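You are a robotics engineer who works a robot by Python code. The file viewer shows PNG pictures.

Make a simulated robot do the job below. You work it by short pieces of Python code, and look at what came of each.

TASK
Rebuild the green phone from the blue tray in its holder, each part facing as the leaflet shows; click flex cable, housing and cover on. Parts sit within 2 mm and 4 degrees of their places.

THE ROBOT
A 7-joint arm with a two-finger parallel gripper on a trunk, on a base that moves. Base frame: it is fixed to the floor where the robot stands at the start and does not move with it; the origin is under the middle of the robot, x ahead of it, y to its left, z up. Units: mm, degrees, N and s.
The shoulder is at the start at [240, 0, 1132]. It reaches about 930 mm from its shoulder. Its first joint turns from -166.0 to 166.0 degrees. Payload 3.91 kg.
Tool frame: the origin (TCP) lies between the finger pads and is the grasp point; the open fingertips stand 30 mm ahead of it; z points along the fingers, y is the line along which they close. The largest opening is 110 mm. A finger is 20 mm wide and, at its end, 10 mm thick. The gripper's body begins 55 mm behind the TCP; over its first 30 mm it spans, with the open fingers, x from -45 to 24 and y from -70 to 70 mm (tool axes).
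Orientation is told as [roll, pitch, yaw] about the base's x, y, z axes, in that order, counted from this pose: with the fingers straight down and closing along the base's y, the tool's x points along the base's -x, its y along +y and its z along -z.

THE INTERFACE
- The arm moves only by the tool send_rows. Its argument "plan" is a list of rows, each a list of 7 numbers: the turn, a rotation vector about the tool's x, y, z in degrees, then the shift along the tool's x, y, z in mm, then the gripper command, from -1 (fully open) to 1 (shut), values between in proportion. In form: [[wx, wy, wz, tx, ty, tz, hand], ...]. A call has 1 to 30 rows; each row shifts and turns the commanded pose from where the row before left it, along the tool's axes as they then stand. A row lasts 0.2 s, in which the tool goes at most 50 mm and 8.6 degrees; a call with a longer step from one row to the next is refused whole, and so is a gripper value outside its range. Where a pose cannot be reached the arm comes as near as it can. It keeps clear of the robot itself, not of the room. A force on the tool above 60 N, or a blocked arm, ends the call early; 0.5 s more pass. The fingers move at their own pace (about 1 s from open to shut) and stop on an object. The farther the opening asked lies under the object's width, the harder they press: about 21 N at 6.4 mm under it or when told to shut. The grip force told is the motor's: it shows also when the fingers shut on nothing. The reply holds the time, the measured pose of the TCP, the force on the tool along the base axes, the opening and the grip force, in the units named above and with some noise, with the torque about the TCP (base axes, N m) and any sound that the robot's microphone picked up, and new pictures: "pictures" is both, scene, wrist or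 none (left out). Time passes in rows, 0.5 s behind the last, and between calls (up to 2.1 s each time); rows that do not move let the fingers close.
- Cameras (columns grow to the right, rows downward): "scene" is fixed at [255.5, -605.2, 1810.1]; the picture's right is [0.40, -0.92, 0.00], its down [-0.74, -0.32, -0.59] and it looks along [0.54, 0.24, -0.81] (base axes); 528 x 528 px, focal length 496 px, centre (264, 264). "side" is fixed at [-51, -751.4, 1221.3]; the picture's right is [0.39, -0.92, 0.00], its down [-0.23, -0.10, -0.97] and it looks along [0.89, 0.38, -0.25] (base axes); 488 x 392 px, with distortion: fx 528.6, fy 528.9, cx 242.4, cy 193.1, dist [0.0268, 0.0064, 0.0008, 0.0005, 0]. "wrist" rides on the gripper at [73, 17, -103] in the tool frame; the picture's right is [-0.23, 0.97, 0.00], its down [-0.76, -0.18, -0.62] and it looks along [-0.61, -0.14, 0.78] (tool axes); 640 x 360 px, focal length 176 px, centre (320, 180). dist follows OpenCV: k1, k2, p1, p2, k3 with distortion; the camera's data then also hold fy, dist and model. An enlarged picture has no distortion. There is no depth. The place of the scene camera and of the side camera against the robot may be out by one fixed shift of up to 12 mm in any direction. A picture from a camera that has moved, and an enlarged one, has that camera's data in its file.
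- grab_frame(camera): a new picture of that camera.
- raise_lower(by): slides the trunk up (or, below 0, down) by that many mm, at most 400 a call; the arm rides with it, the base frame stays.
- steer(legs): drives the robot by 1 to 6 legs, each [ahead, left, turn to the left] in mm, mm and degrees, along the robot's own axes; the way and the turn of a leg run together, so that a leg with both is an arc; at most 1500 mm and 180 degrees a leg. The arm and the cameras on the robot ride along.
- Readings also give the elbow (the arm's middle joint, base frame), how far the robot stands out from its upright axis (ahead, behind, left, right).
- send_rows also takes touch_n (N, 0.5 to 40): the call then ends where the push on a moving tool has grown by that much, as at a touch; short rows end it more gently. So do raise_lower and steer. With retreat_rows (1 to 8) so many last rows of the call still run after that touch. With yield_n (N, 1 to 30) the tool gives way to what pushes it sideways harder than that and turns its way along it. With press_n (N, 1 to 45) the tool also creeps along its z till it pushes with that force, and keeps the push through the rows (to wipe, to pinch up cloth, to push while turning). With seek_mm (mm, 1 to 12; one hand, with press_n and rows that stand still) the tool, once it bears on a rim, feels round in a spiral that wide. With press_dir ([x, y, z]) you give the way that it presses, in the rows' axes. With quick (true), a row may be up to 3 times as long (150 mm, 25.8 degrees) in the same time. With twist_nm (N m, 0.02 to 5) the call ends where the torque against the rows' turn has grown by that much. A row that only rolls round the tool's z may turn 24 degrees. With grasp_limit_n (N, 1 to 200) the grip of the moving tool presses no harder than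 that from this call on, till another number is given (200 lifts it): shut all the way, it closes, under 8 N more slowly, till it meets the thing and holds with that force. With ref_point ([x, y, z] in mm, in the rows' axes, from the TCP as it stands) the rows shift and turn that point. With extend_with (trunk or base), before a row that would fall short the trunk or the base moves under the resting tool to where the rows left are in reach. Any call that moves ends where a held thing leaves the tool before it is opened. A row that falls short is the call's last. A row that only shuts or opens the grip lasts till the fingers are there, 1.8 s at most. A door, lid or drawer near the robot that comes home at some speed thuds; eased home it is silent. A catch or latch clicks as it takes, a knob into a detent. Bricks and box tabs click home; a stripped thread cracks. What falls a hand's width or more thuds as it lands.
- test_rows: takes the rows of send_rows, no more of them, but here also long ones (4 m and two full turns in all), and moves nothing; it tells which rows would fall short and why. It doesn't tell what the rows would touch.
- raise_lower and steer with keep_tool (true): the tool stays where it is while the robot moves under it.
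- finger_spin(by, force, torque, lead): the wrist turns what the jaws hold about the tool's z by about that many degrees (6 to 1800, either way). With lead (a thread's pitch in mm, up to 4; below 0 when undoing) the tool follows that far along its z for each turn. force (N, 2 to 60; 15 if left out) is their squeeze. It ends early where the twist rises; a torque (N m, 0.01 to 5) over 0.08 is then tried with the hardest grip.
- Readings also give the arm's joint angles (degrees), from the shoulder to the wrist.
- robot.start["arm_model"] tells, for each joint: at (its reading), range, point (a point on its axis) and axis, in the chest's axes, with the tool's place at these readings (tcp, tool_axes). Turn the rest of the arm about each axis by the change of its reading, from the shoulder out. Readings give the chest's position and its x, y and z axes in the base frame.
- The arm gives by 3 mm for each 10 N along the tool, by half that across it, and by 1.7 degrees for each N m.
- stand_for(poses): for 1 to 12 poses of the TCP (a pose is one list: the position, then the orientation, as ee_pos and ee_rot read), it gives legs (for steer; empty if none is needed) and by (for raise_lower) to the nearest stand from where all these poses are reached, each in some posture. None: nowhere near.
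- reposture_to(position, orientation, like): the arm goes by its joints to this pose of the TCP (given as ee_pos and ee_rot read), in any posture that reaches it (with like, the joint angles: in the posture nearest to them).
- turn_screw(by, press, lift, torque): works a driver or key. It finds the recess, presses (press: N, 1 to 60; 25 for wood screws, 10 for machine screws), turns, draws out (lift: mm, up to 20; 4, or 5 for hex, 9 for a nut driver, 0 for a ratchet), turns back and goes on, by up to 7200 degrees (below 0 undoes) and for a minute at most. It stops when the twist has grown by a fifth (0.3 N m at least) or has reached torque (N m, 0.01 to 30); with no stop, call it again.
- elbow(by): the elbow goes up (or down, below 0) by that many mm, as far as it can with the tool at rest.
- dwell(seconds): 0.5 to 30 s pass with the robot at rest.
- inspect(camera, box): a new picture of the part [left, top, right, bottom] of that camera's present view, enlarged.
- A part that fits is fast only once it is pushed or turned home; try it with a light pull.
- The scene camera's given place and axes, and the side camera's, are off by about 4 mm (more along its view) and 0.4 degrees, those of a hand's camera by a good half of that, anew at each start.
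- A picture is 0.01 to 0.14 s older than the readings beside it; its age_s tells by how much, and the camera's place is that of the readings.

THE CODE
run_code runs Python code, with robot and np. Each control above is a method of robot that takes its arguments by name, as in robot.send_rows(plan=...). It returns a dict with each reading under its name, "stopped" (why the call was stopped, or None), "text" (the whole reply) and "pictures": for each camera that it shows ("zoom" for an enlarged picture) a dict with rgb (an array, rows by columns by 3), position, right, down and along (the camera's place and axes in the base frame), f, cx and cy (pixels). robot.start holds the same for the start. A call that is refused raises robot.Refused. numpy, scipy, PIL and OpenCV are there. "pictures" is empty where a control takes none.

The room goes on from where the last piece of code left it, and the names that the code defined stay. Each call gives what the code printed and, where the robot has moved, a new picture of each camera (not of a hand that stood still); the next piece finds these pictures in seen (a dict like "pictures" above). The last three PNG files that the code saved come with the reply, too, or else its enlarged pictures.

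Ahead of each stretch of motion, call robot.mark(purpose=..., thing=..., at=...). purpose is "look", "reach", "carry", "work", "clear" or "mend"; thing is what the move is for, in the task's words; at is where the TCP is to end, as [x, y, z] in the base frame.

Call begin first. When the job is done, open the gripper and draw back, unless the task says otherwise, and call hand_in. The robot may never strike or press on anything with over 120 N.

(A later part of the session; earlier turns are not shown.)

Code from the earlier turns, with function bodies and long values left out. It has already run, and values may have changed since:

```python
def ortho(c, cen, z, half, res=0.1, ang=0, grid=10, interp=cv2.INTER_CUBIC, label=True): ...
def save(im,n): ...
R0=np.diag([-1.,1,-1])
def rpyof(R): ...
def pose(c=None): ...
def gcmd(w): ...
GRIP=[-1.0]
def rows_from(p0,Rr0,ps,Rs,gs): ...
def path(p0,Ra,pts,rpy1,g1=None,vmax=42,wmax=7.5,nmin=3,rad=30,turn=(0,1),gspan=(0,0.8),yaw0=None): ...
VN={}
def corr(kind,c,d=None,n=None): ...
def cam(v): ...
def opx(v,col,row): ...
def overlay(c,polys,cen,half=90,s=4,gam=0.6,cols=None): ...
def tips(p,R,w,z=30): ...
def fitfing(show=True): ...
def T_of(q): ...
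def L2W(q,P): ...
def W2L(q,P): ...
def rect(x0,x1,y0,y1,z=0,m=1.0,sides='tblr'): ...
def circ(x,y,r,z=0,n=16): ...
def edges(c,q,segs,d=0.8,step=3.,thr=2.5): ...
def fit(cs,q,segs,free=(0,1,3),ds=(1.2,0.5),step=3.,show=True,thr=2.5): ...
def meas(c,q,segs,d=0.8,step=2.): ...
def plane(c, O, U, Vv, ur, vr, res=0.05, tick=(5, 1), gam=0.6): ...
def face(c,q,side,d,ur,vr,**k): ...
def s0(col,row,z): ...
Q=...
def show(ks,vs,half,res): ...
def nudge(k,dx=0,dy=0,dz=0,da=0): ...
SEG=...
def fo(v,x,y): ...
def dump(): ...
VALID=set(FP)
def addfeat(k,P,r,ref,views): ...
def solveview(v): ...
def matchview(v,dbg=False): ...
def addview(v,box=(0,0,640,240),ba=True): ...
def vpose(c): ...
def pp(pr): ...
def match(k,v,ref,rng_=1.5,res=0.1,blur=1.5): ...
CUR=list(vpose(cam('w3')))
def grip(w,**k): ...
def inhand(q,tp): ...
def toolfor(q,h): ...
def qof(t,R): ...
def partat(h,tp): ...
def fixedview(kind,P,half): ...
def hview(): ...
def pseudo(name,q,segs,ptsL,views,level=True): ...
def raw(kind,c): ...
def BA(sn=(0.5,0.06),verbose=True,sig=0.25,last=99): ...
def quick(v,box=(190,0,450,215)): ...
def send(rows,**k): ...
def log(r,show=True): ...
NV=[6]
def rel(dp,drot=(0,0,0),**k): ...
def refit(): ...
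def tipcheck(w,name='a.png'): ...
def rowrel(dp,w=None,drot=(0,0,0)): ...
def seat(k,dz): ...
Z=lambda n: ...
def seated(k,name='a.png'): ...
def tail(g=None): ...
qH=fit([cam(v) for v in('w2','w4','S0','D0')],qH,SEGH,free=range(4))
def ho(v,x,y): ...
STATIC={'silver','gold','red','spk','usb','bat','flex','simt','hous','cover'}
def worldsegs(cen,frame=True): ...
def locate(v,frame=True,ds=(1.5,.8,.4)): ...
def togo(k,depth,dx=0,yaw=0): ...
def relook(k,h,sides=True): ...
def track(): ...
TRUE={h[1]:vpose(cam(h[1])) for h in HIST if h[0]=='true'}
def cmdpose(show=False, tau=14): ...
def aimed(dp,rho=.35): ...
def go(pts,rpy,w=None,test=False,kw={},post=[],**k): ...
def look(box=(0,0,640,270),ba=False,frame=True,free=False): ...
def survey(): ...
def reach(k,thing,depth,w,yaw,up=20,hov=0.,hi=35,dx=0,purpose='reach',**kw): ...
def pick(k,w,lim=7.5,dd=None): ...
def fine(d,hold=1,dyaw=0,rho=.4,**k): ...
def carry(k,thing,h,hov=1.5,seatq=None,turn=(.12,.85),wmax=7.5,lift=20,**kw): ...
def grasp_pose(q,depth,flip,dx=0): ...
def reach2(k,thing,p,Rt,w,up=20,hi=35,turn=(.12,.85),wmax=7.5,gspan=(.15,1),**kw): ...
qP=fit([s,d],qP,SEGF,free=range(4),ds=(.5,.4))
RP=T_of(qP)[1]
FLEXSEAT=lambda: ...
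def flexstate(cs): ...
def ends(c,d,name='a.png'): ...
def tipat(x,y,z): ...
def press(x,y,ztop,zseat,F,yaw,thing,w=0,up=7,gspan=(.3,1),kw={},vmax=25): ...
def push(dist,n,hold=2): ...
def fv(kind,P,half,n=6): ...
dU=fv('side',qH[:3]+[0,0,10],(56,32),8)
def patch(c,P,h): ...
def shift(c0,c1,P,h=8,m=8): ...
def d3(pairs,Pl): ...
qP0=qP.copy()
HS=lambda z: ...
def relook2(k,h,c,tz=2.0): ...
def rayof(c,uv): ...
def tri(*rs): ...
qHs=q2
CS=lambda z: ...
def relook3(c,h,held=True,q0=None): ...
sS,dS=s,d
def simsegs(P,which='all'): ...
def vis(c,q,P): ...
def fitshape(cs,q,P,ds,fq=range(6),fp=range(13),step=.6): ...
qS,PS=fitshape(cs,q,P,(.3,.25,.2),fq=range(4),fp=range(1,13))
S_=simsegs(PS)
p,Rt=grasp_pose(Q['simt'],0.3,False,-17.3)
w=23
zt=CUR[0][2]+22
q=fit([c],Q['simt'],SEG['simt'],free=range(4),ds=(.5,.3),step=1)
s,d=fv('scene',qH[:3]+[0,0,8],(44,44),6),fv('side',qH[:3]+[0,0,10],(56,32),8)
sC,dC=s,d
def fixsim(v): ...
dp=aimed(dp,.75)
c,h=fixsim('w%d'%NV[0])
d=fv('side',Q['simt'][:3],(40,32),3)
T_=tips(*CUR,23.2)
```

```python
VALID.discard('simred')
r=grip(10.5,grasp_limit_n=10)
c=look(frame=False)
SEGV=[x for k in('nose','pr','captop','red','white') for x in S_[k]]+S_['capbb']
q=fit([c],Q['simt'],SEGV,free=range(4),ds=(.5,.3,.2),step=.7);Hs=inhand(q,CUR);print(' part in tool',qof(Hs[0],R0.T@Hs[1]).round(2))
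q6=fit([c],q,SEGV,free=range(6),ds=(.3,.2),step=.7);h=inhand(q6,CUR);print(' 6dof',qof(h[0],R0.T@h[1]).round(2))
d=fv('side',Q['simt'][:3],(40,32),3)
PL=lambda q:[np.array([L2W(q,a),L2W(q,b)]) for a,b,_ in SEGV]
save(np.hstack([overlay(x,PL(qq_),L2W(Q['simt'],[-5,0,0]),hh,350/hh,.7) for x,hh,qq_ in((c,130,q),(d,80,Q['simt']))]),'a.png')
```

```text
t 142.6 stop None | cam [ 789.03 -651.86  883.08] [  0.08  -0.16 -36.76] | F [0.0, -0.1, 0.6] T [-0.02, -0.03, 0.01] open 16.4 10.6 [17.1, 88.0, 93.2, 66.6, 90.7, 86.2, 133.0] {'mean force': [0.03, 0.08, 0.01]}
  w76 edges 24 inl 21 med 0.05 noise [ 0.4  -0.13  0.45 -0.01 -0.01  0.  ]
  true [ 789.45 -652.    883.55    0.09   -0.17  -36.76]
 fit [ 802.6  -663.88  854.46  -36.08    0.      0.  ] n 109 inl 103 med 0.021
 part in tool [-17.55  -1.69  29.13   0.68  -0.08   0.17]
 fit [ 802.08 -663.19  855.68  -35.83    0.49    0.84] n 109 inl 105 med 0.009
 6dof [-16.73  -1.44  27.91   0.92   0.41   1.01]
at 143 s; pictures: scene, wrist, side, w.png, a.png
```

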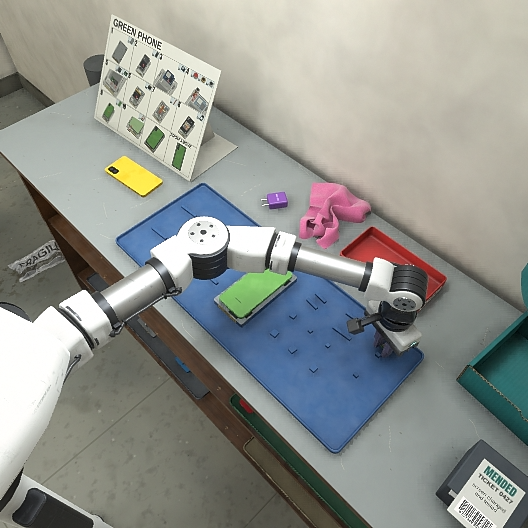

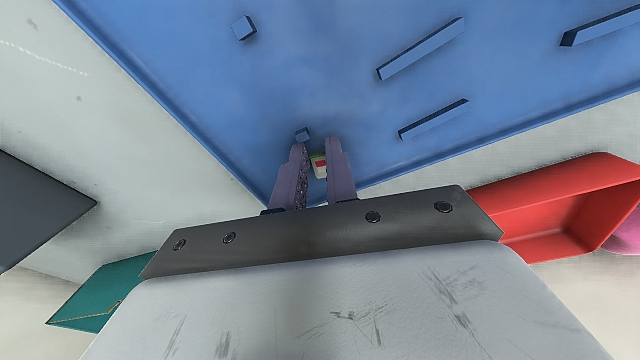

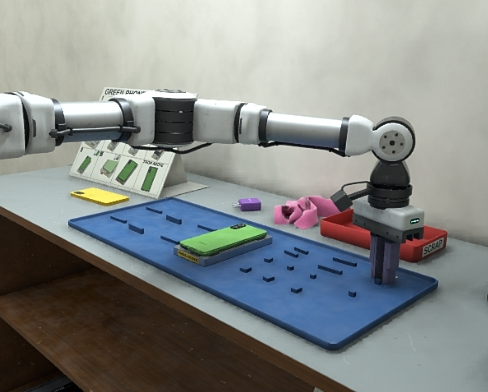

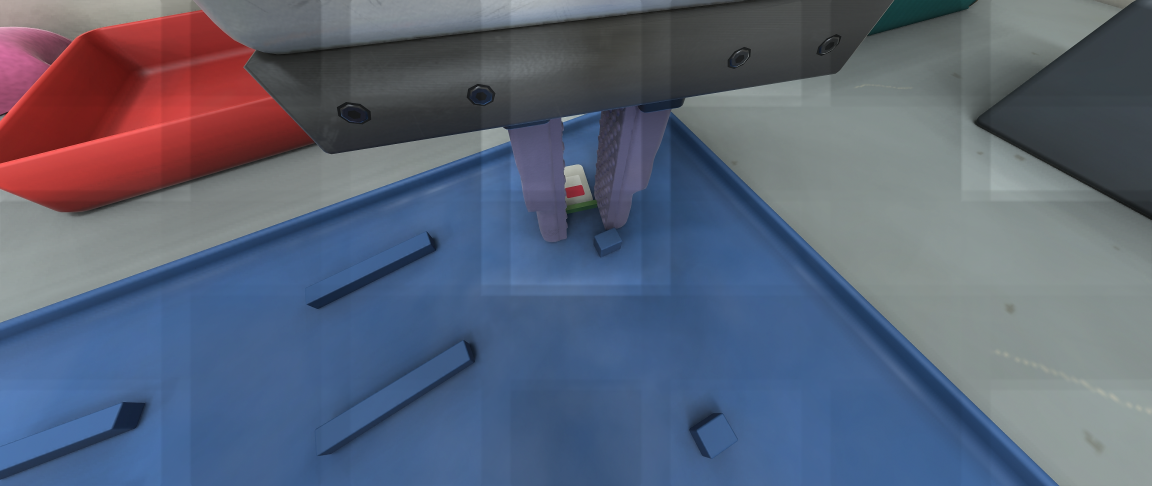

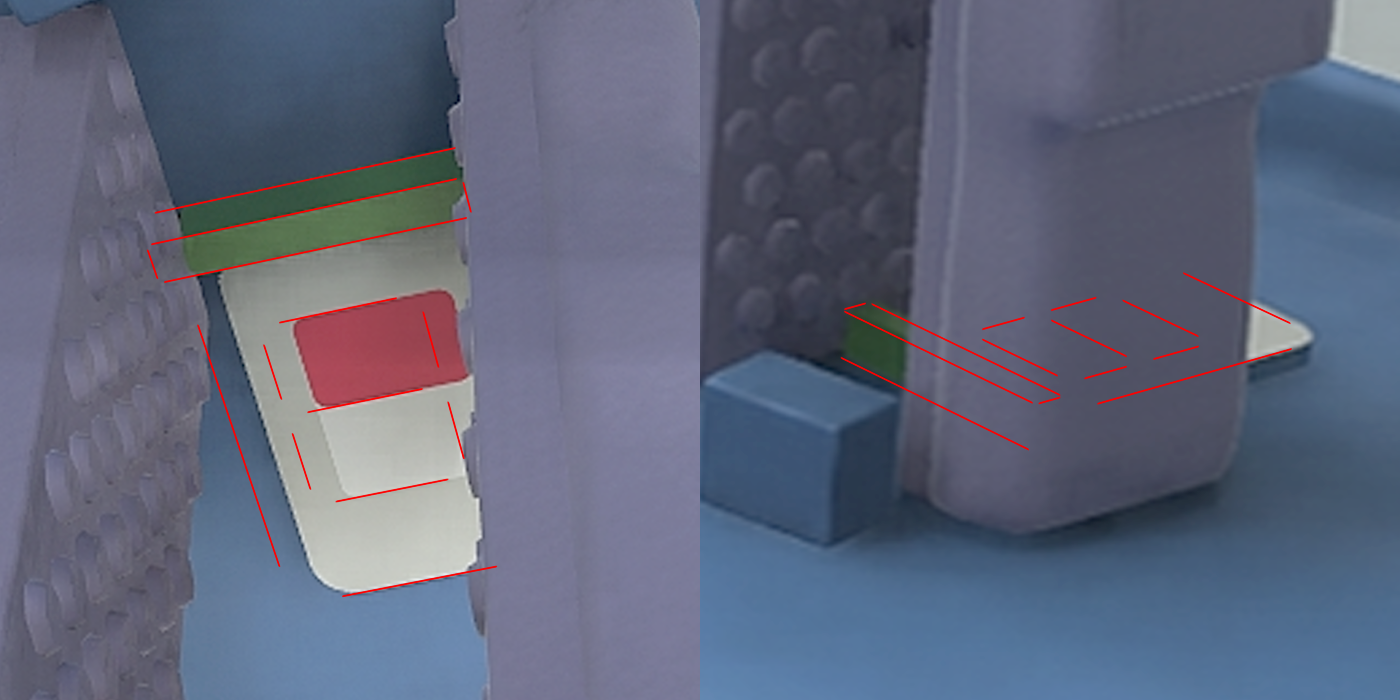

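```python
def clipy(segs,ymax):
    o=[]
    for a,b,n in segs:
        if min(a[1],b[1])>ymax:continue
        a=a.copy();b=b.copy();a[1]=min(a[1],ymax);b[1]=min(b[1],ymax);o.append((a,b,n))
    return o
SEGV=clipy([x for k in('nose','pr','red','white','capbb') for x in S_[k]]+S_['captop'][:2],2.0)
h0=inhand(Q['simt'],vpose(cam('w75')));h0[0][1]=0
q0=partat(h0,CUR)
for fr in((0,1,3),range(4),(0,1,2,3,5),range(6)):
    q=fit([c],q0,SEGV,free=fr,ds=(.6,.3,.2),step=.7);h=inhand(q,CUR);print(' part in tool',qof(h[0],R0.T@h[1]).round(2))
q=fit([c],q0,SEGV,free=range(4),ds=(.6,.3,.2),step=.7);Hs=inhand(q,CUR)
VN['w76'][:3]-=(q-Q['simt'])[:3];TRUE.pop('w76',None);c=cam('w76');CUR[:]=vpose(c);print(pp(CUR));q=partat(Hs,CUR)
save(overlay(c,PL(q),L2W(Q['simt'],[-3,0,0]),130,3,.7),'a.png')
# the slot, as seen now by the side camera
SL=[(np.array([-80.5,15.5,-2.2]),np.array([-80.5,23,-2.2]),np.array([0,0,1.])),(np.array([-80.5,27.3,-2.6]),np.array([-80.5,27.3,-3.8]),np.array([0,1.,0])),(np.array([-80.5,5,-6.92]),np.array([-80.5,28,-6.92]),np.array([0,0,1.]))]
print('slot top, left wall, foot: now',meas(dC,qP,SL,.5,1).round(2),'before',meas(dU,qP0+[.07,-.09,0,0,0,0],SL,.5,1).round(2))
print('floor',meas(dU,qP0+[.07,-.09,0,0,0,0],[(np.array([-80.5,0,-4.2]),np.array([-80.5,10,-4.2]),np.array([0,0,1.])),(np.array([-80.5,0,0]),np.array([-80.5,28,0]),np.array([0,0,1.])),(np.array([-80.5,11.7,-2.6]),np.array([-80.5,11.7,-3.8]),np.array([0,1.,0]))],.5,1).round(2))
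```

```text
fit [ 803.54 -662.33  854.71  -36.06    0.08   -0.  ] n 109 inl 109 med 0.02
 part in tool [-17.38   0.11  28.89   0.7    0.     0.17]
 fit [ 803.65 -662.48  854.43  -36.11    0.08   -0.  ] n 109 inl 109 med 0.012
 part in tool [-17.55   0.06  29.17   0.65   0.     0.17]
 fit [ 803.28 -661.99  855.29  -36.17    0.08    0.58] n 109 inl 109 med 0.01
 part in tool [-16.97   0.23  28.3    0.58   0.     0.76]
 fit [ 803.27 -661.97  855.32  -36.22   -0.11    0.6 ] n 109 inl 109 med 0.01
 part in tool [-16.95   0.24  28.28   0.54  -0.2    0.77]
 fit [ 803.65 -662.48  854.43  -36.11    0.08   -0.  ] n 109 inl 109 med 0.012
[ 788.16 -653.1   884.23    0.09   -0.17  -36.76]
slot top, left wall, foot: now [-2.14 27.06 -7.03] before [-2.16 27.44 -7.03]
floor [-4.31 -0.11 11.67]
at 143 s; pictures: a.png
```

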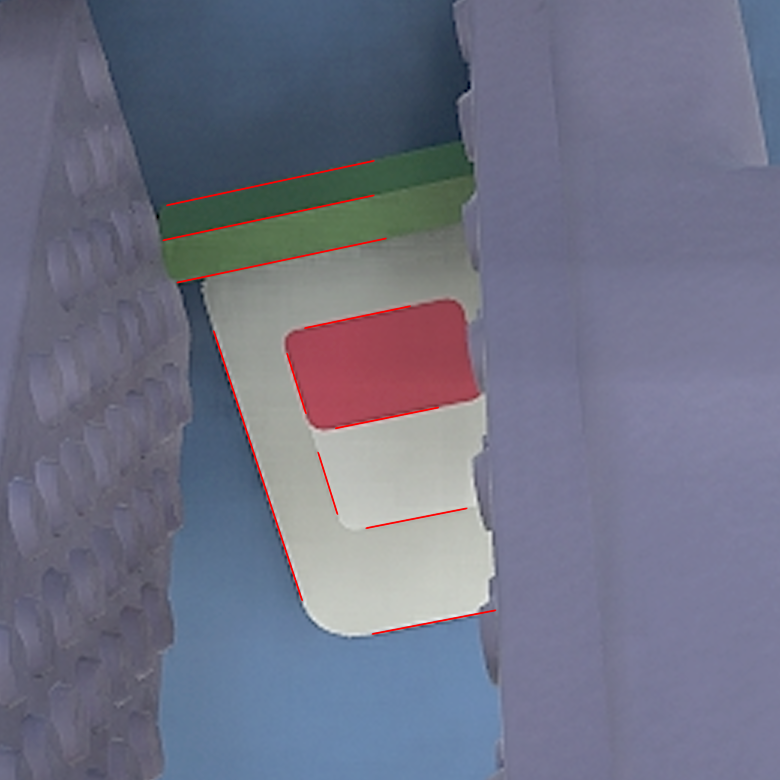

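```python
STATIC.discard('simt')
Hs=(np.array([-17.42,.1,28.95]),Hs[1])
SS=lambda xn,y=19.35,z=-2.4:np.r_[L2W(qP,[xn-11.5,y,z]),qHs[3],0,0]
p,e=toolfor(SS(-82.7),Hs);pl=W2L(qP,p);print(pl.round(2),np.round(e,2))
robot.mark(purpose='carry',thing='SIM tray',at=p.round(1).tolist())
ex=RP[:,0];Rt=T_of(SS(-82.7))[1]@Hs[1].T;fw=Rt.T@ex
post=[[0,0,0,*map(float,fw*k),GRIP[0]] for k in(2,1,0)]
zt=p[2]+5
r=go([np.r_[cmdpose()[0][:2],zt],np.r_[L2W(qP,[-134,-25,0])[:2],zt],L2W(qP,[-134,pl[1],pl[2]]),p-3*ex],e,vmax=34,rad=19,turn=(.08,.8),post=post)
c=look(free=True,frame=False)
def nose(q,nm=''):
    print(' ',nm,'nose top',W2L(qP,L2W(q,[11.5,0,0])).round(2),'cap',W2L(qP,L2W(q,[-12.55,0,0])).round(2),'ypr',(q[3:]-qHs[3:]).round(2))
def simlook(c,segs=None,fixed=True):
    segs=SEGV if segs is None else segs
    q0=partat(Hs,CUR);nose(q0,'by hand');q=fit([c],q0,segs,free=(0,1,3),ds=(.6,.3,.2),step=.7);nose(q,'wrist');h=inhand(q,CUR);print(' part in tool',qof(h[0],R0.T@h[1]).round(2))
    P_=L2W(qP,[-88,19,-3]);s,d=fv('scene',P_,(44,44),4),fv('side',P_,(40,32),6)
    FS=S_['nose']+[(np.array([-3,-7.58,0]),np.array([8.5,-7.58,0]),np.array([0,1.,0]))]
    q2=q
    if fixed:q2=fit([c,d],q,{0:segs,1:FS},free=(0,1,2,3,5),ds=(.5,.3),step=.7);nose(q2,'wrist+side')
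    FL=lambda q:[np.array([L2W(q,a),L2W(q,b)]) for a,b,_ in FS]
    save(np.vstack([np.hstack([overlay(c,[],P_,140,2.5,.8)[::-1,::-1],overlay(s,[],P_,70,5,.7)]),overlay(d,FL(q2) if fixed else [],P_,70,10,.7)[400:950]]),'a.png')
    return q,q2,s,d
q,q2,s,d=simlook(c);cmdpose(4)
save(ortho(c,L2W(qP,[-80,0,0])[:2],qP[2]+2.8,(16,44),res=.07,ang=qP[3]),'b.png')
```

```text
[-111.7    19.42   26.5 ] [  0.    -0.17 -23.17]
t 147.3 stop None | cam [ 724.03 -289.93  898.97] [  0.31  -0.13 -23.39] | F [-0.1, 0.0, -0.4] T [-0.01, -0.02, 0.0] open 16.4 10.3 [-44.2, 91.0, 94.5, 130.2, 92.3, 86.0, 117.3] {}
  aim [ 720.24 -288.53  901.06    0.     -0.17  -23.17]
  w77 edges 30 inl 26 med 0.025 noise [-0.54  0.05  0.4  -0.01  0.   -0.  ]
  true [ 723.49 -289.9   899.38    0.3    -0.13  -23.39]
  by hand nose top [-82.19  19.39  -4.09] cap [-106.24   19.45   -4.08] ypr [-0.21  0.3   0.04]
 fit [ 739.64 -296.61  870.47  -22.69    0.3     0.04] n 109 inl 109 med 0.016
  wrist nose top [-82.19  19.4   -4.09] cap [-106.24   19.44   -4.08] ypr [-0.16  0.3   0.04]
 part in tool [-17.42   0.1   28.95   0.7    0.     0.17]
 fit [ 739.48 -296.49  870.74  -22.73    0.3     0.35] n 134 inl 133 med 0.013
  wrist+side nose top [-82.38  19.45  -3.88] cap [-106.43   19.5    -3.74] ypr [-0.21  0.3   0.35]
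w70 [-0.24 -0.11  0.2   0.01  0.42  0.27]
w74 [ 0.9   0.34  0.02 -0.08 -0.04  0.31]
w75 [ 1.11  0.32 -0.13 -0.09 -0.1  -0.1 ]
w77 [ 0.42 -0.22 -1.52  0.29 -0.06 -0.2 ]
at 147 s; pictures: scene, wrist, side, w.png, a.png, b.png
```

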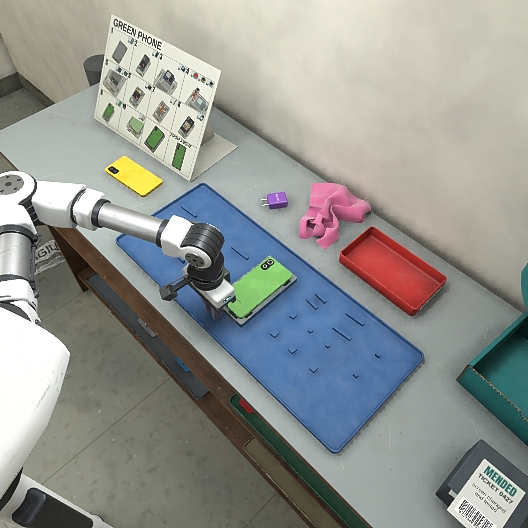

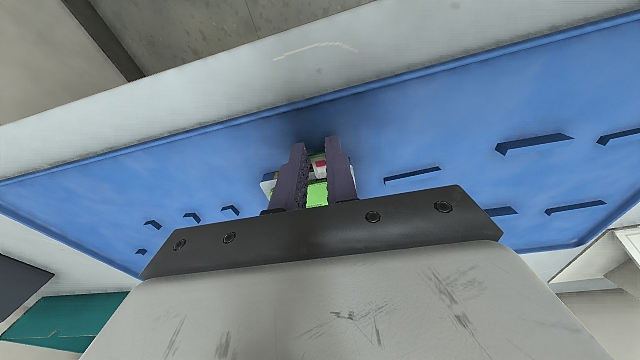

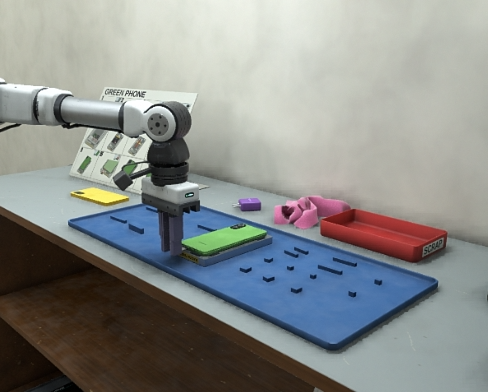

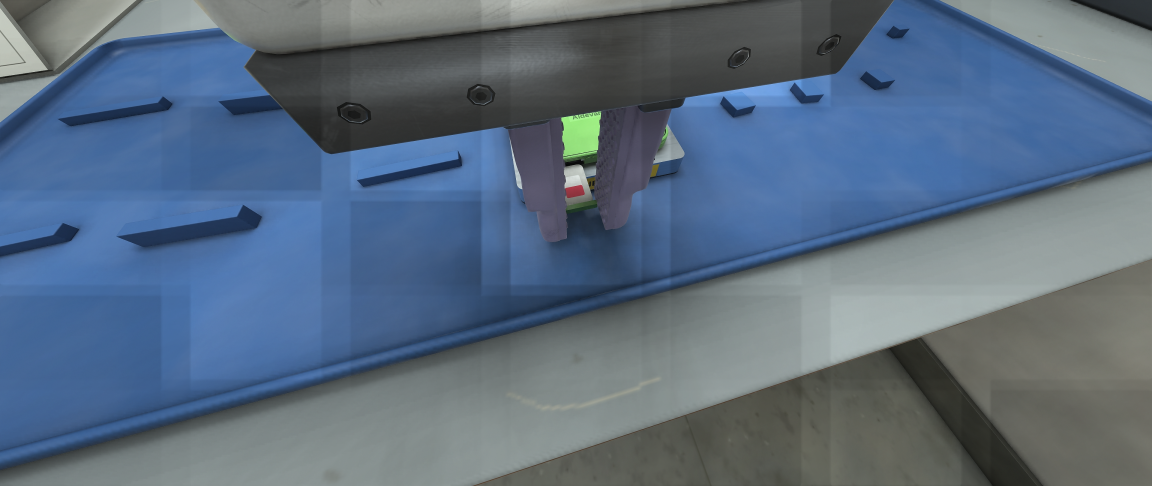

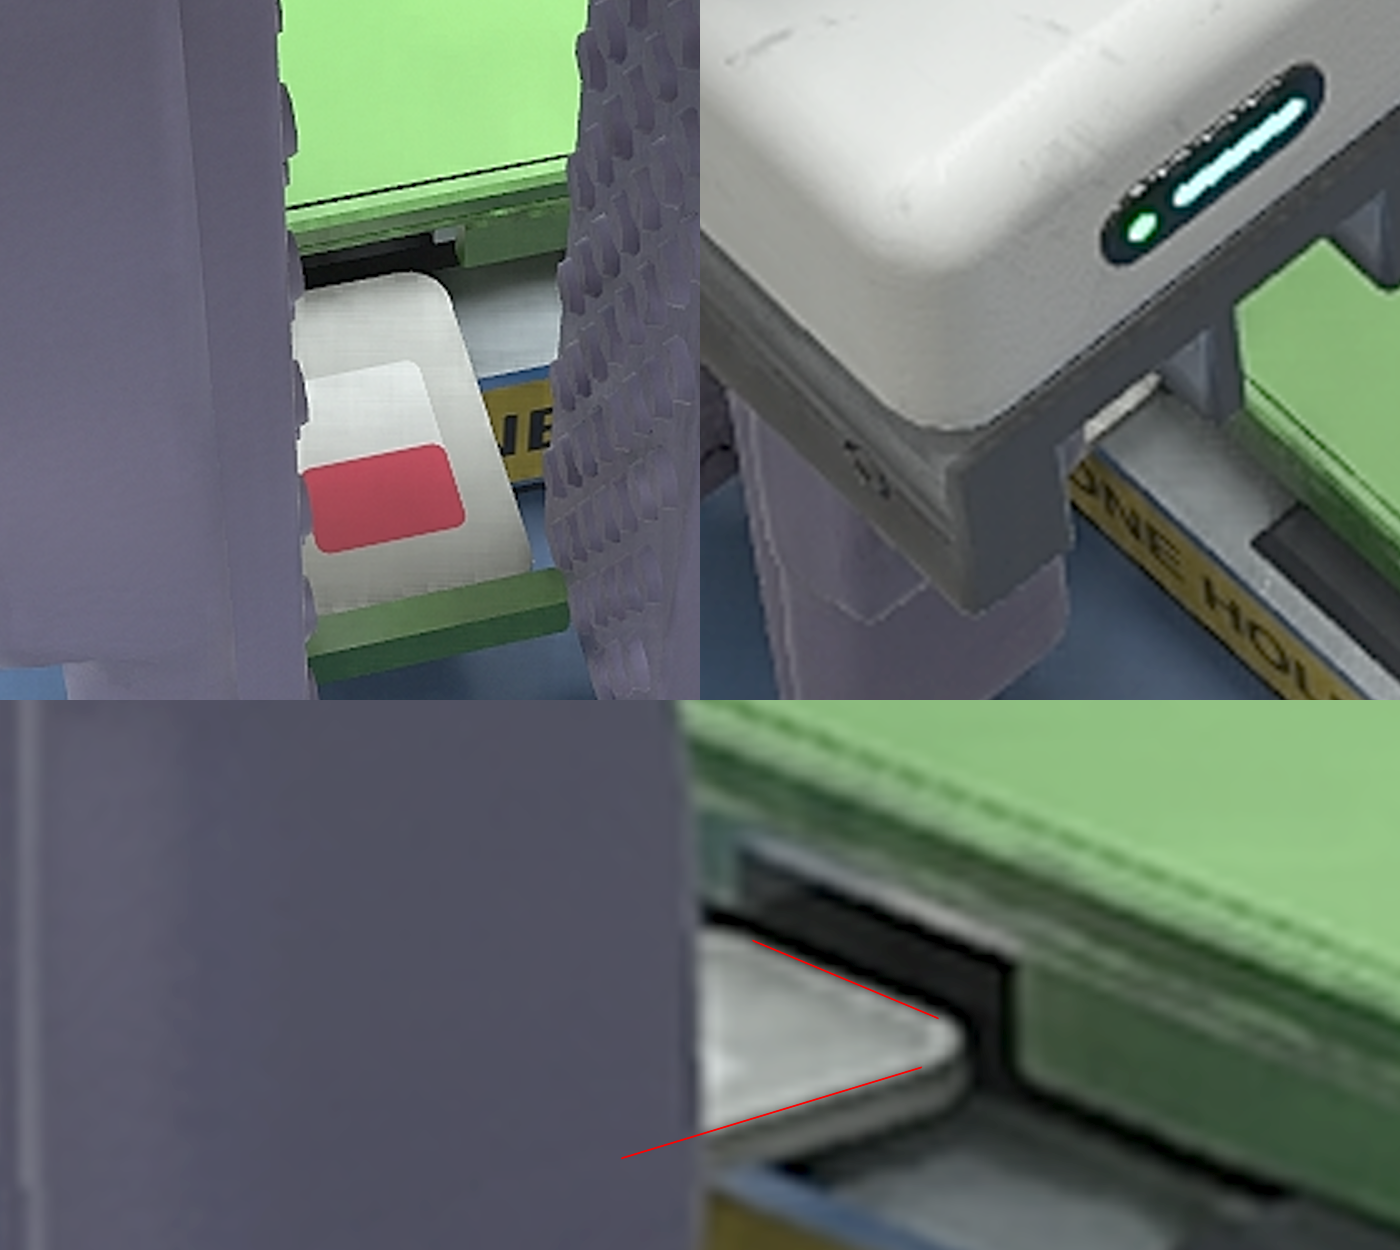

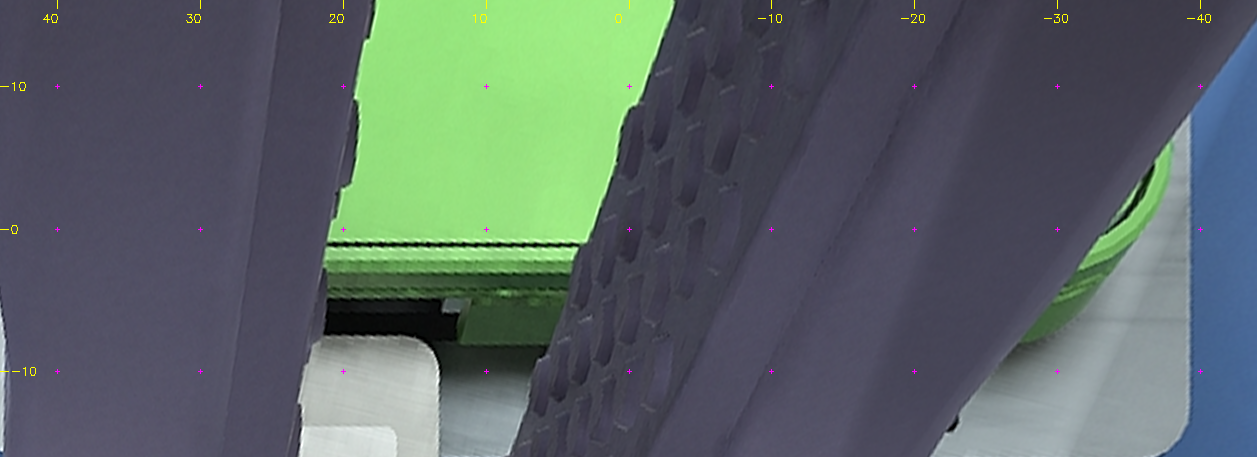

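```python
A_=lambda *a:np.array(a,float)
WS=[(A_(-80.5,11.7,-3.0),A_(-80.5,11.7,-4.0),A_(0,1,0)),(A_(-80.5,10.7,-4.2),A_(-80.5,11.4,-4.2),A_(0,0,1)),(A_(-82.55,10.4,-1.5),A_(-82.55,10.4,-4.0),A_(0,1,0)),(A_(-82.55,5,-4.5),A_(-82.55,9.5,-4.5),A_(0,0,1))]
print('wrist: slot right wall y, floor z, notch wall y, skirt z',meas(c,qP,WS,.5,.5).round(2))
print('side: slot top z, left wall y',meas(d,qP,SL[:2],.5,1).round(2),'notch wall y, skirt z',meas(d,qP,WS[2:],.6,1).round(2))
save(np.vstack([face(c,qP,'b',-80.5,(-24,-2),(-9,1),res=.02,tick=(1,1),gam=.45),face(d,qP,'b',-80.5,(-30,-8),(-8,0),res=.02,tick=(1,1))]),'a.png')
save(face(d,qP,'r',11.9,(-100,-76),(-9,1),res=.02,tick=(1,1)),'b.png')
```

```text
wrist: slot right wall y, floor z, notch wall y, skirt z [11.69 -4.14 10.82 -4.56]
side: slot top z, left wall y [-2.05 27.07] notch wall y, skirt z [10.64 -4.61]
at 147 s; pictures: a.png, b.png
```

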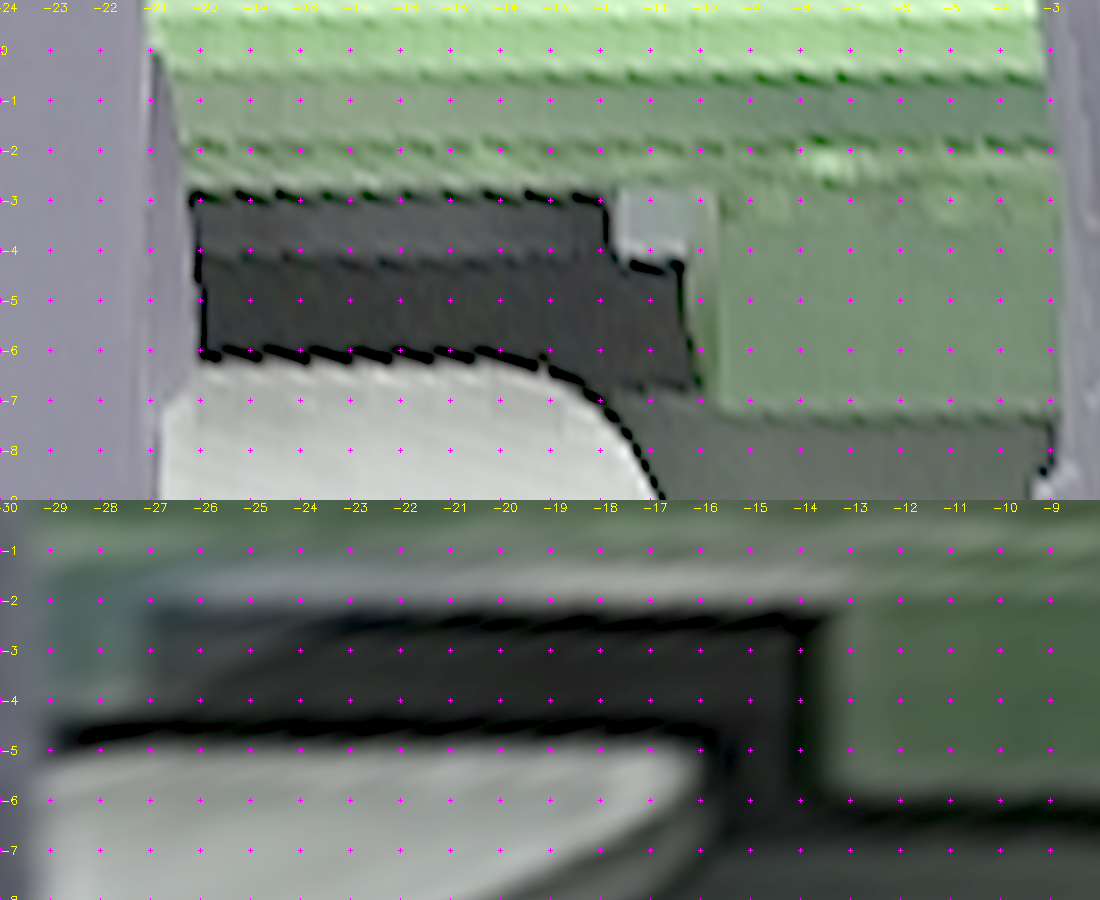

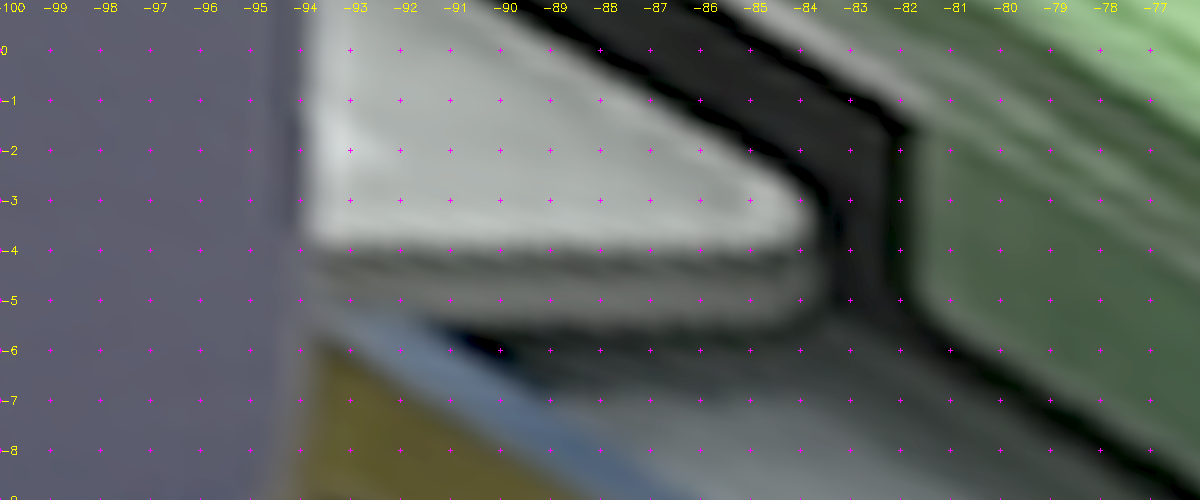

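```python
Hs=inhand(np.r_[q2[:3],q2[3],q2[4],.15],(CUR[0]+RP@[-.08,.02,.1],CUR[1]));print(qof(Hs[0],R0.T@Hs[1]).round(2))
robot.mark(purpose='work',thing='SIM tray',at=L2W(qP,[-94.3,19.5,26.5]).round(1).tolist())
r=send([rowrel(RP@A_(.6,.05,1.42))])
c=look(free=True,frame=False);q,q2,s,d=simlook(c)
def slotcheck(c,d):
    print('wrist: slot right wall y, floor z, notch wall y, skirt z',meas(c,qP,WS,.5,.5).round(2))
    save(np.vstack([face(c,qP,'b',-80.5,(-25,-1),(-8,0),res=.02,tick=(1,1),gam=.45),face(d,qP,'b',-80.5,(-31,-7),(-7,0),res=.02,tick=(1,1)),face(d,qP,'r',11.9,(-100,-76),(-7,0),res=.02,tick=(1,1))]),'b.png')
slotcheck(c,d)
```

```text
[-17.31   0.14  28.78   0.66   0.     0.28]
t 147.8 stop None | cam [ 724.52 -288.94  901.55] [  0.19  -0.01 -23.3 ] | F [0.7, -0.4, 0.0] T [0.01, -0.03, 0.02] open 16.4 10.2 [-44.3, 91.2, 94.2, 130.1, 92.0, 86.1, 117.5] {}
  w78 edges 30 inl 22 med 0.012 noise [-0.2  -0.56  0.08 -0.01  0.   -0.01]
  true [ 724.3  -289.53  901.63    0.18   -0.01  -23.3 ]
  by hand nose top [-81.75  20.07  -1.75] cap [-105.8    20.09   -1.64] ypr [-0.12  0.18  0.27]
 fit [ 740.29 -296.17  872.86  -22.64    0.18    0.27] n 108 inl 108 med 0.015
  wrist nose top [-81.75  20.07  -1.75] cap [-105.8    20.08   -1.64] ypr [-0.11  0.18  0.27]
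 part in tool [-17.31   0.13  28.78   0.66   0.     0.28]
 fit [ 740.31 -296.19  872.81  -22.68    0.18    0.32] n 134 inl 130 med 0.016
  wrist+side nose top [-81.73  20.05  -1.81] cap [-105.78   20.08   -1.67] ypr [-0.15  0.18  0.32]
wrist: slot right wall y, floor z, notch wall y, skirt z [11.68 -4.3  10.78 -4.7 ]
at 148 s; pictures: scene, wrist, side, w.png, a.png, b.png
```

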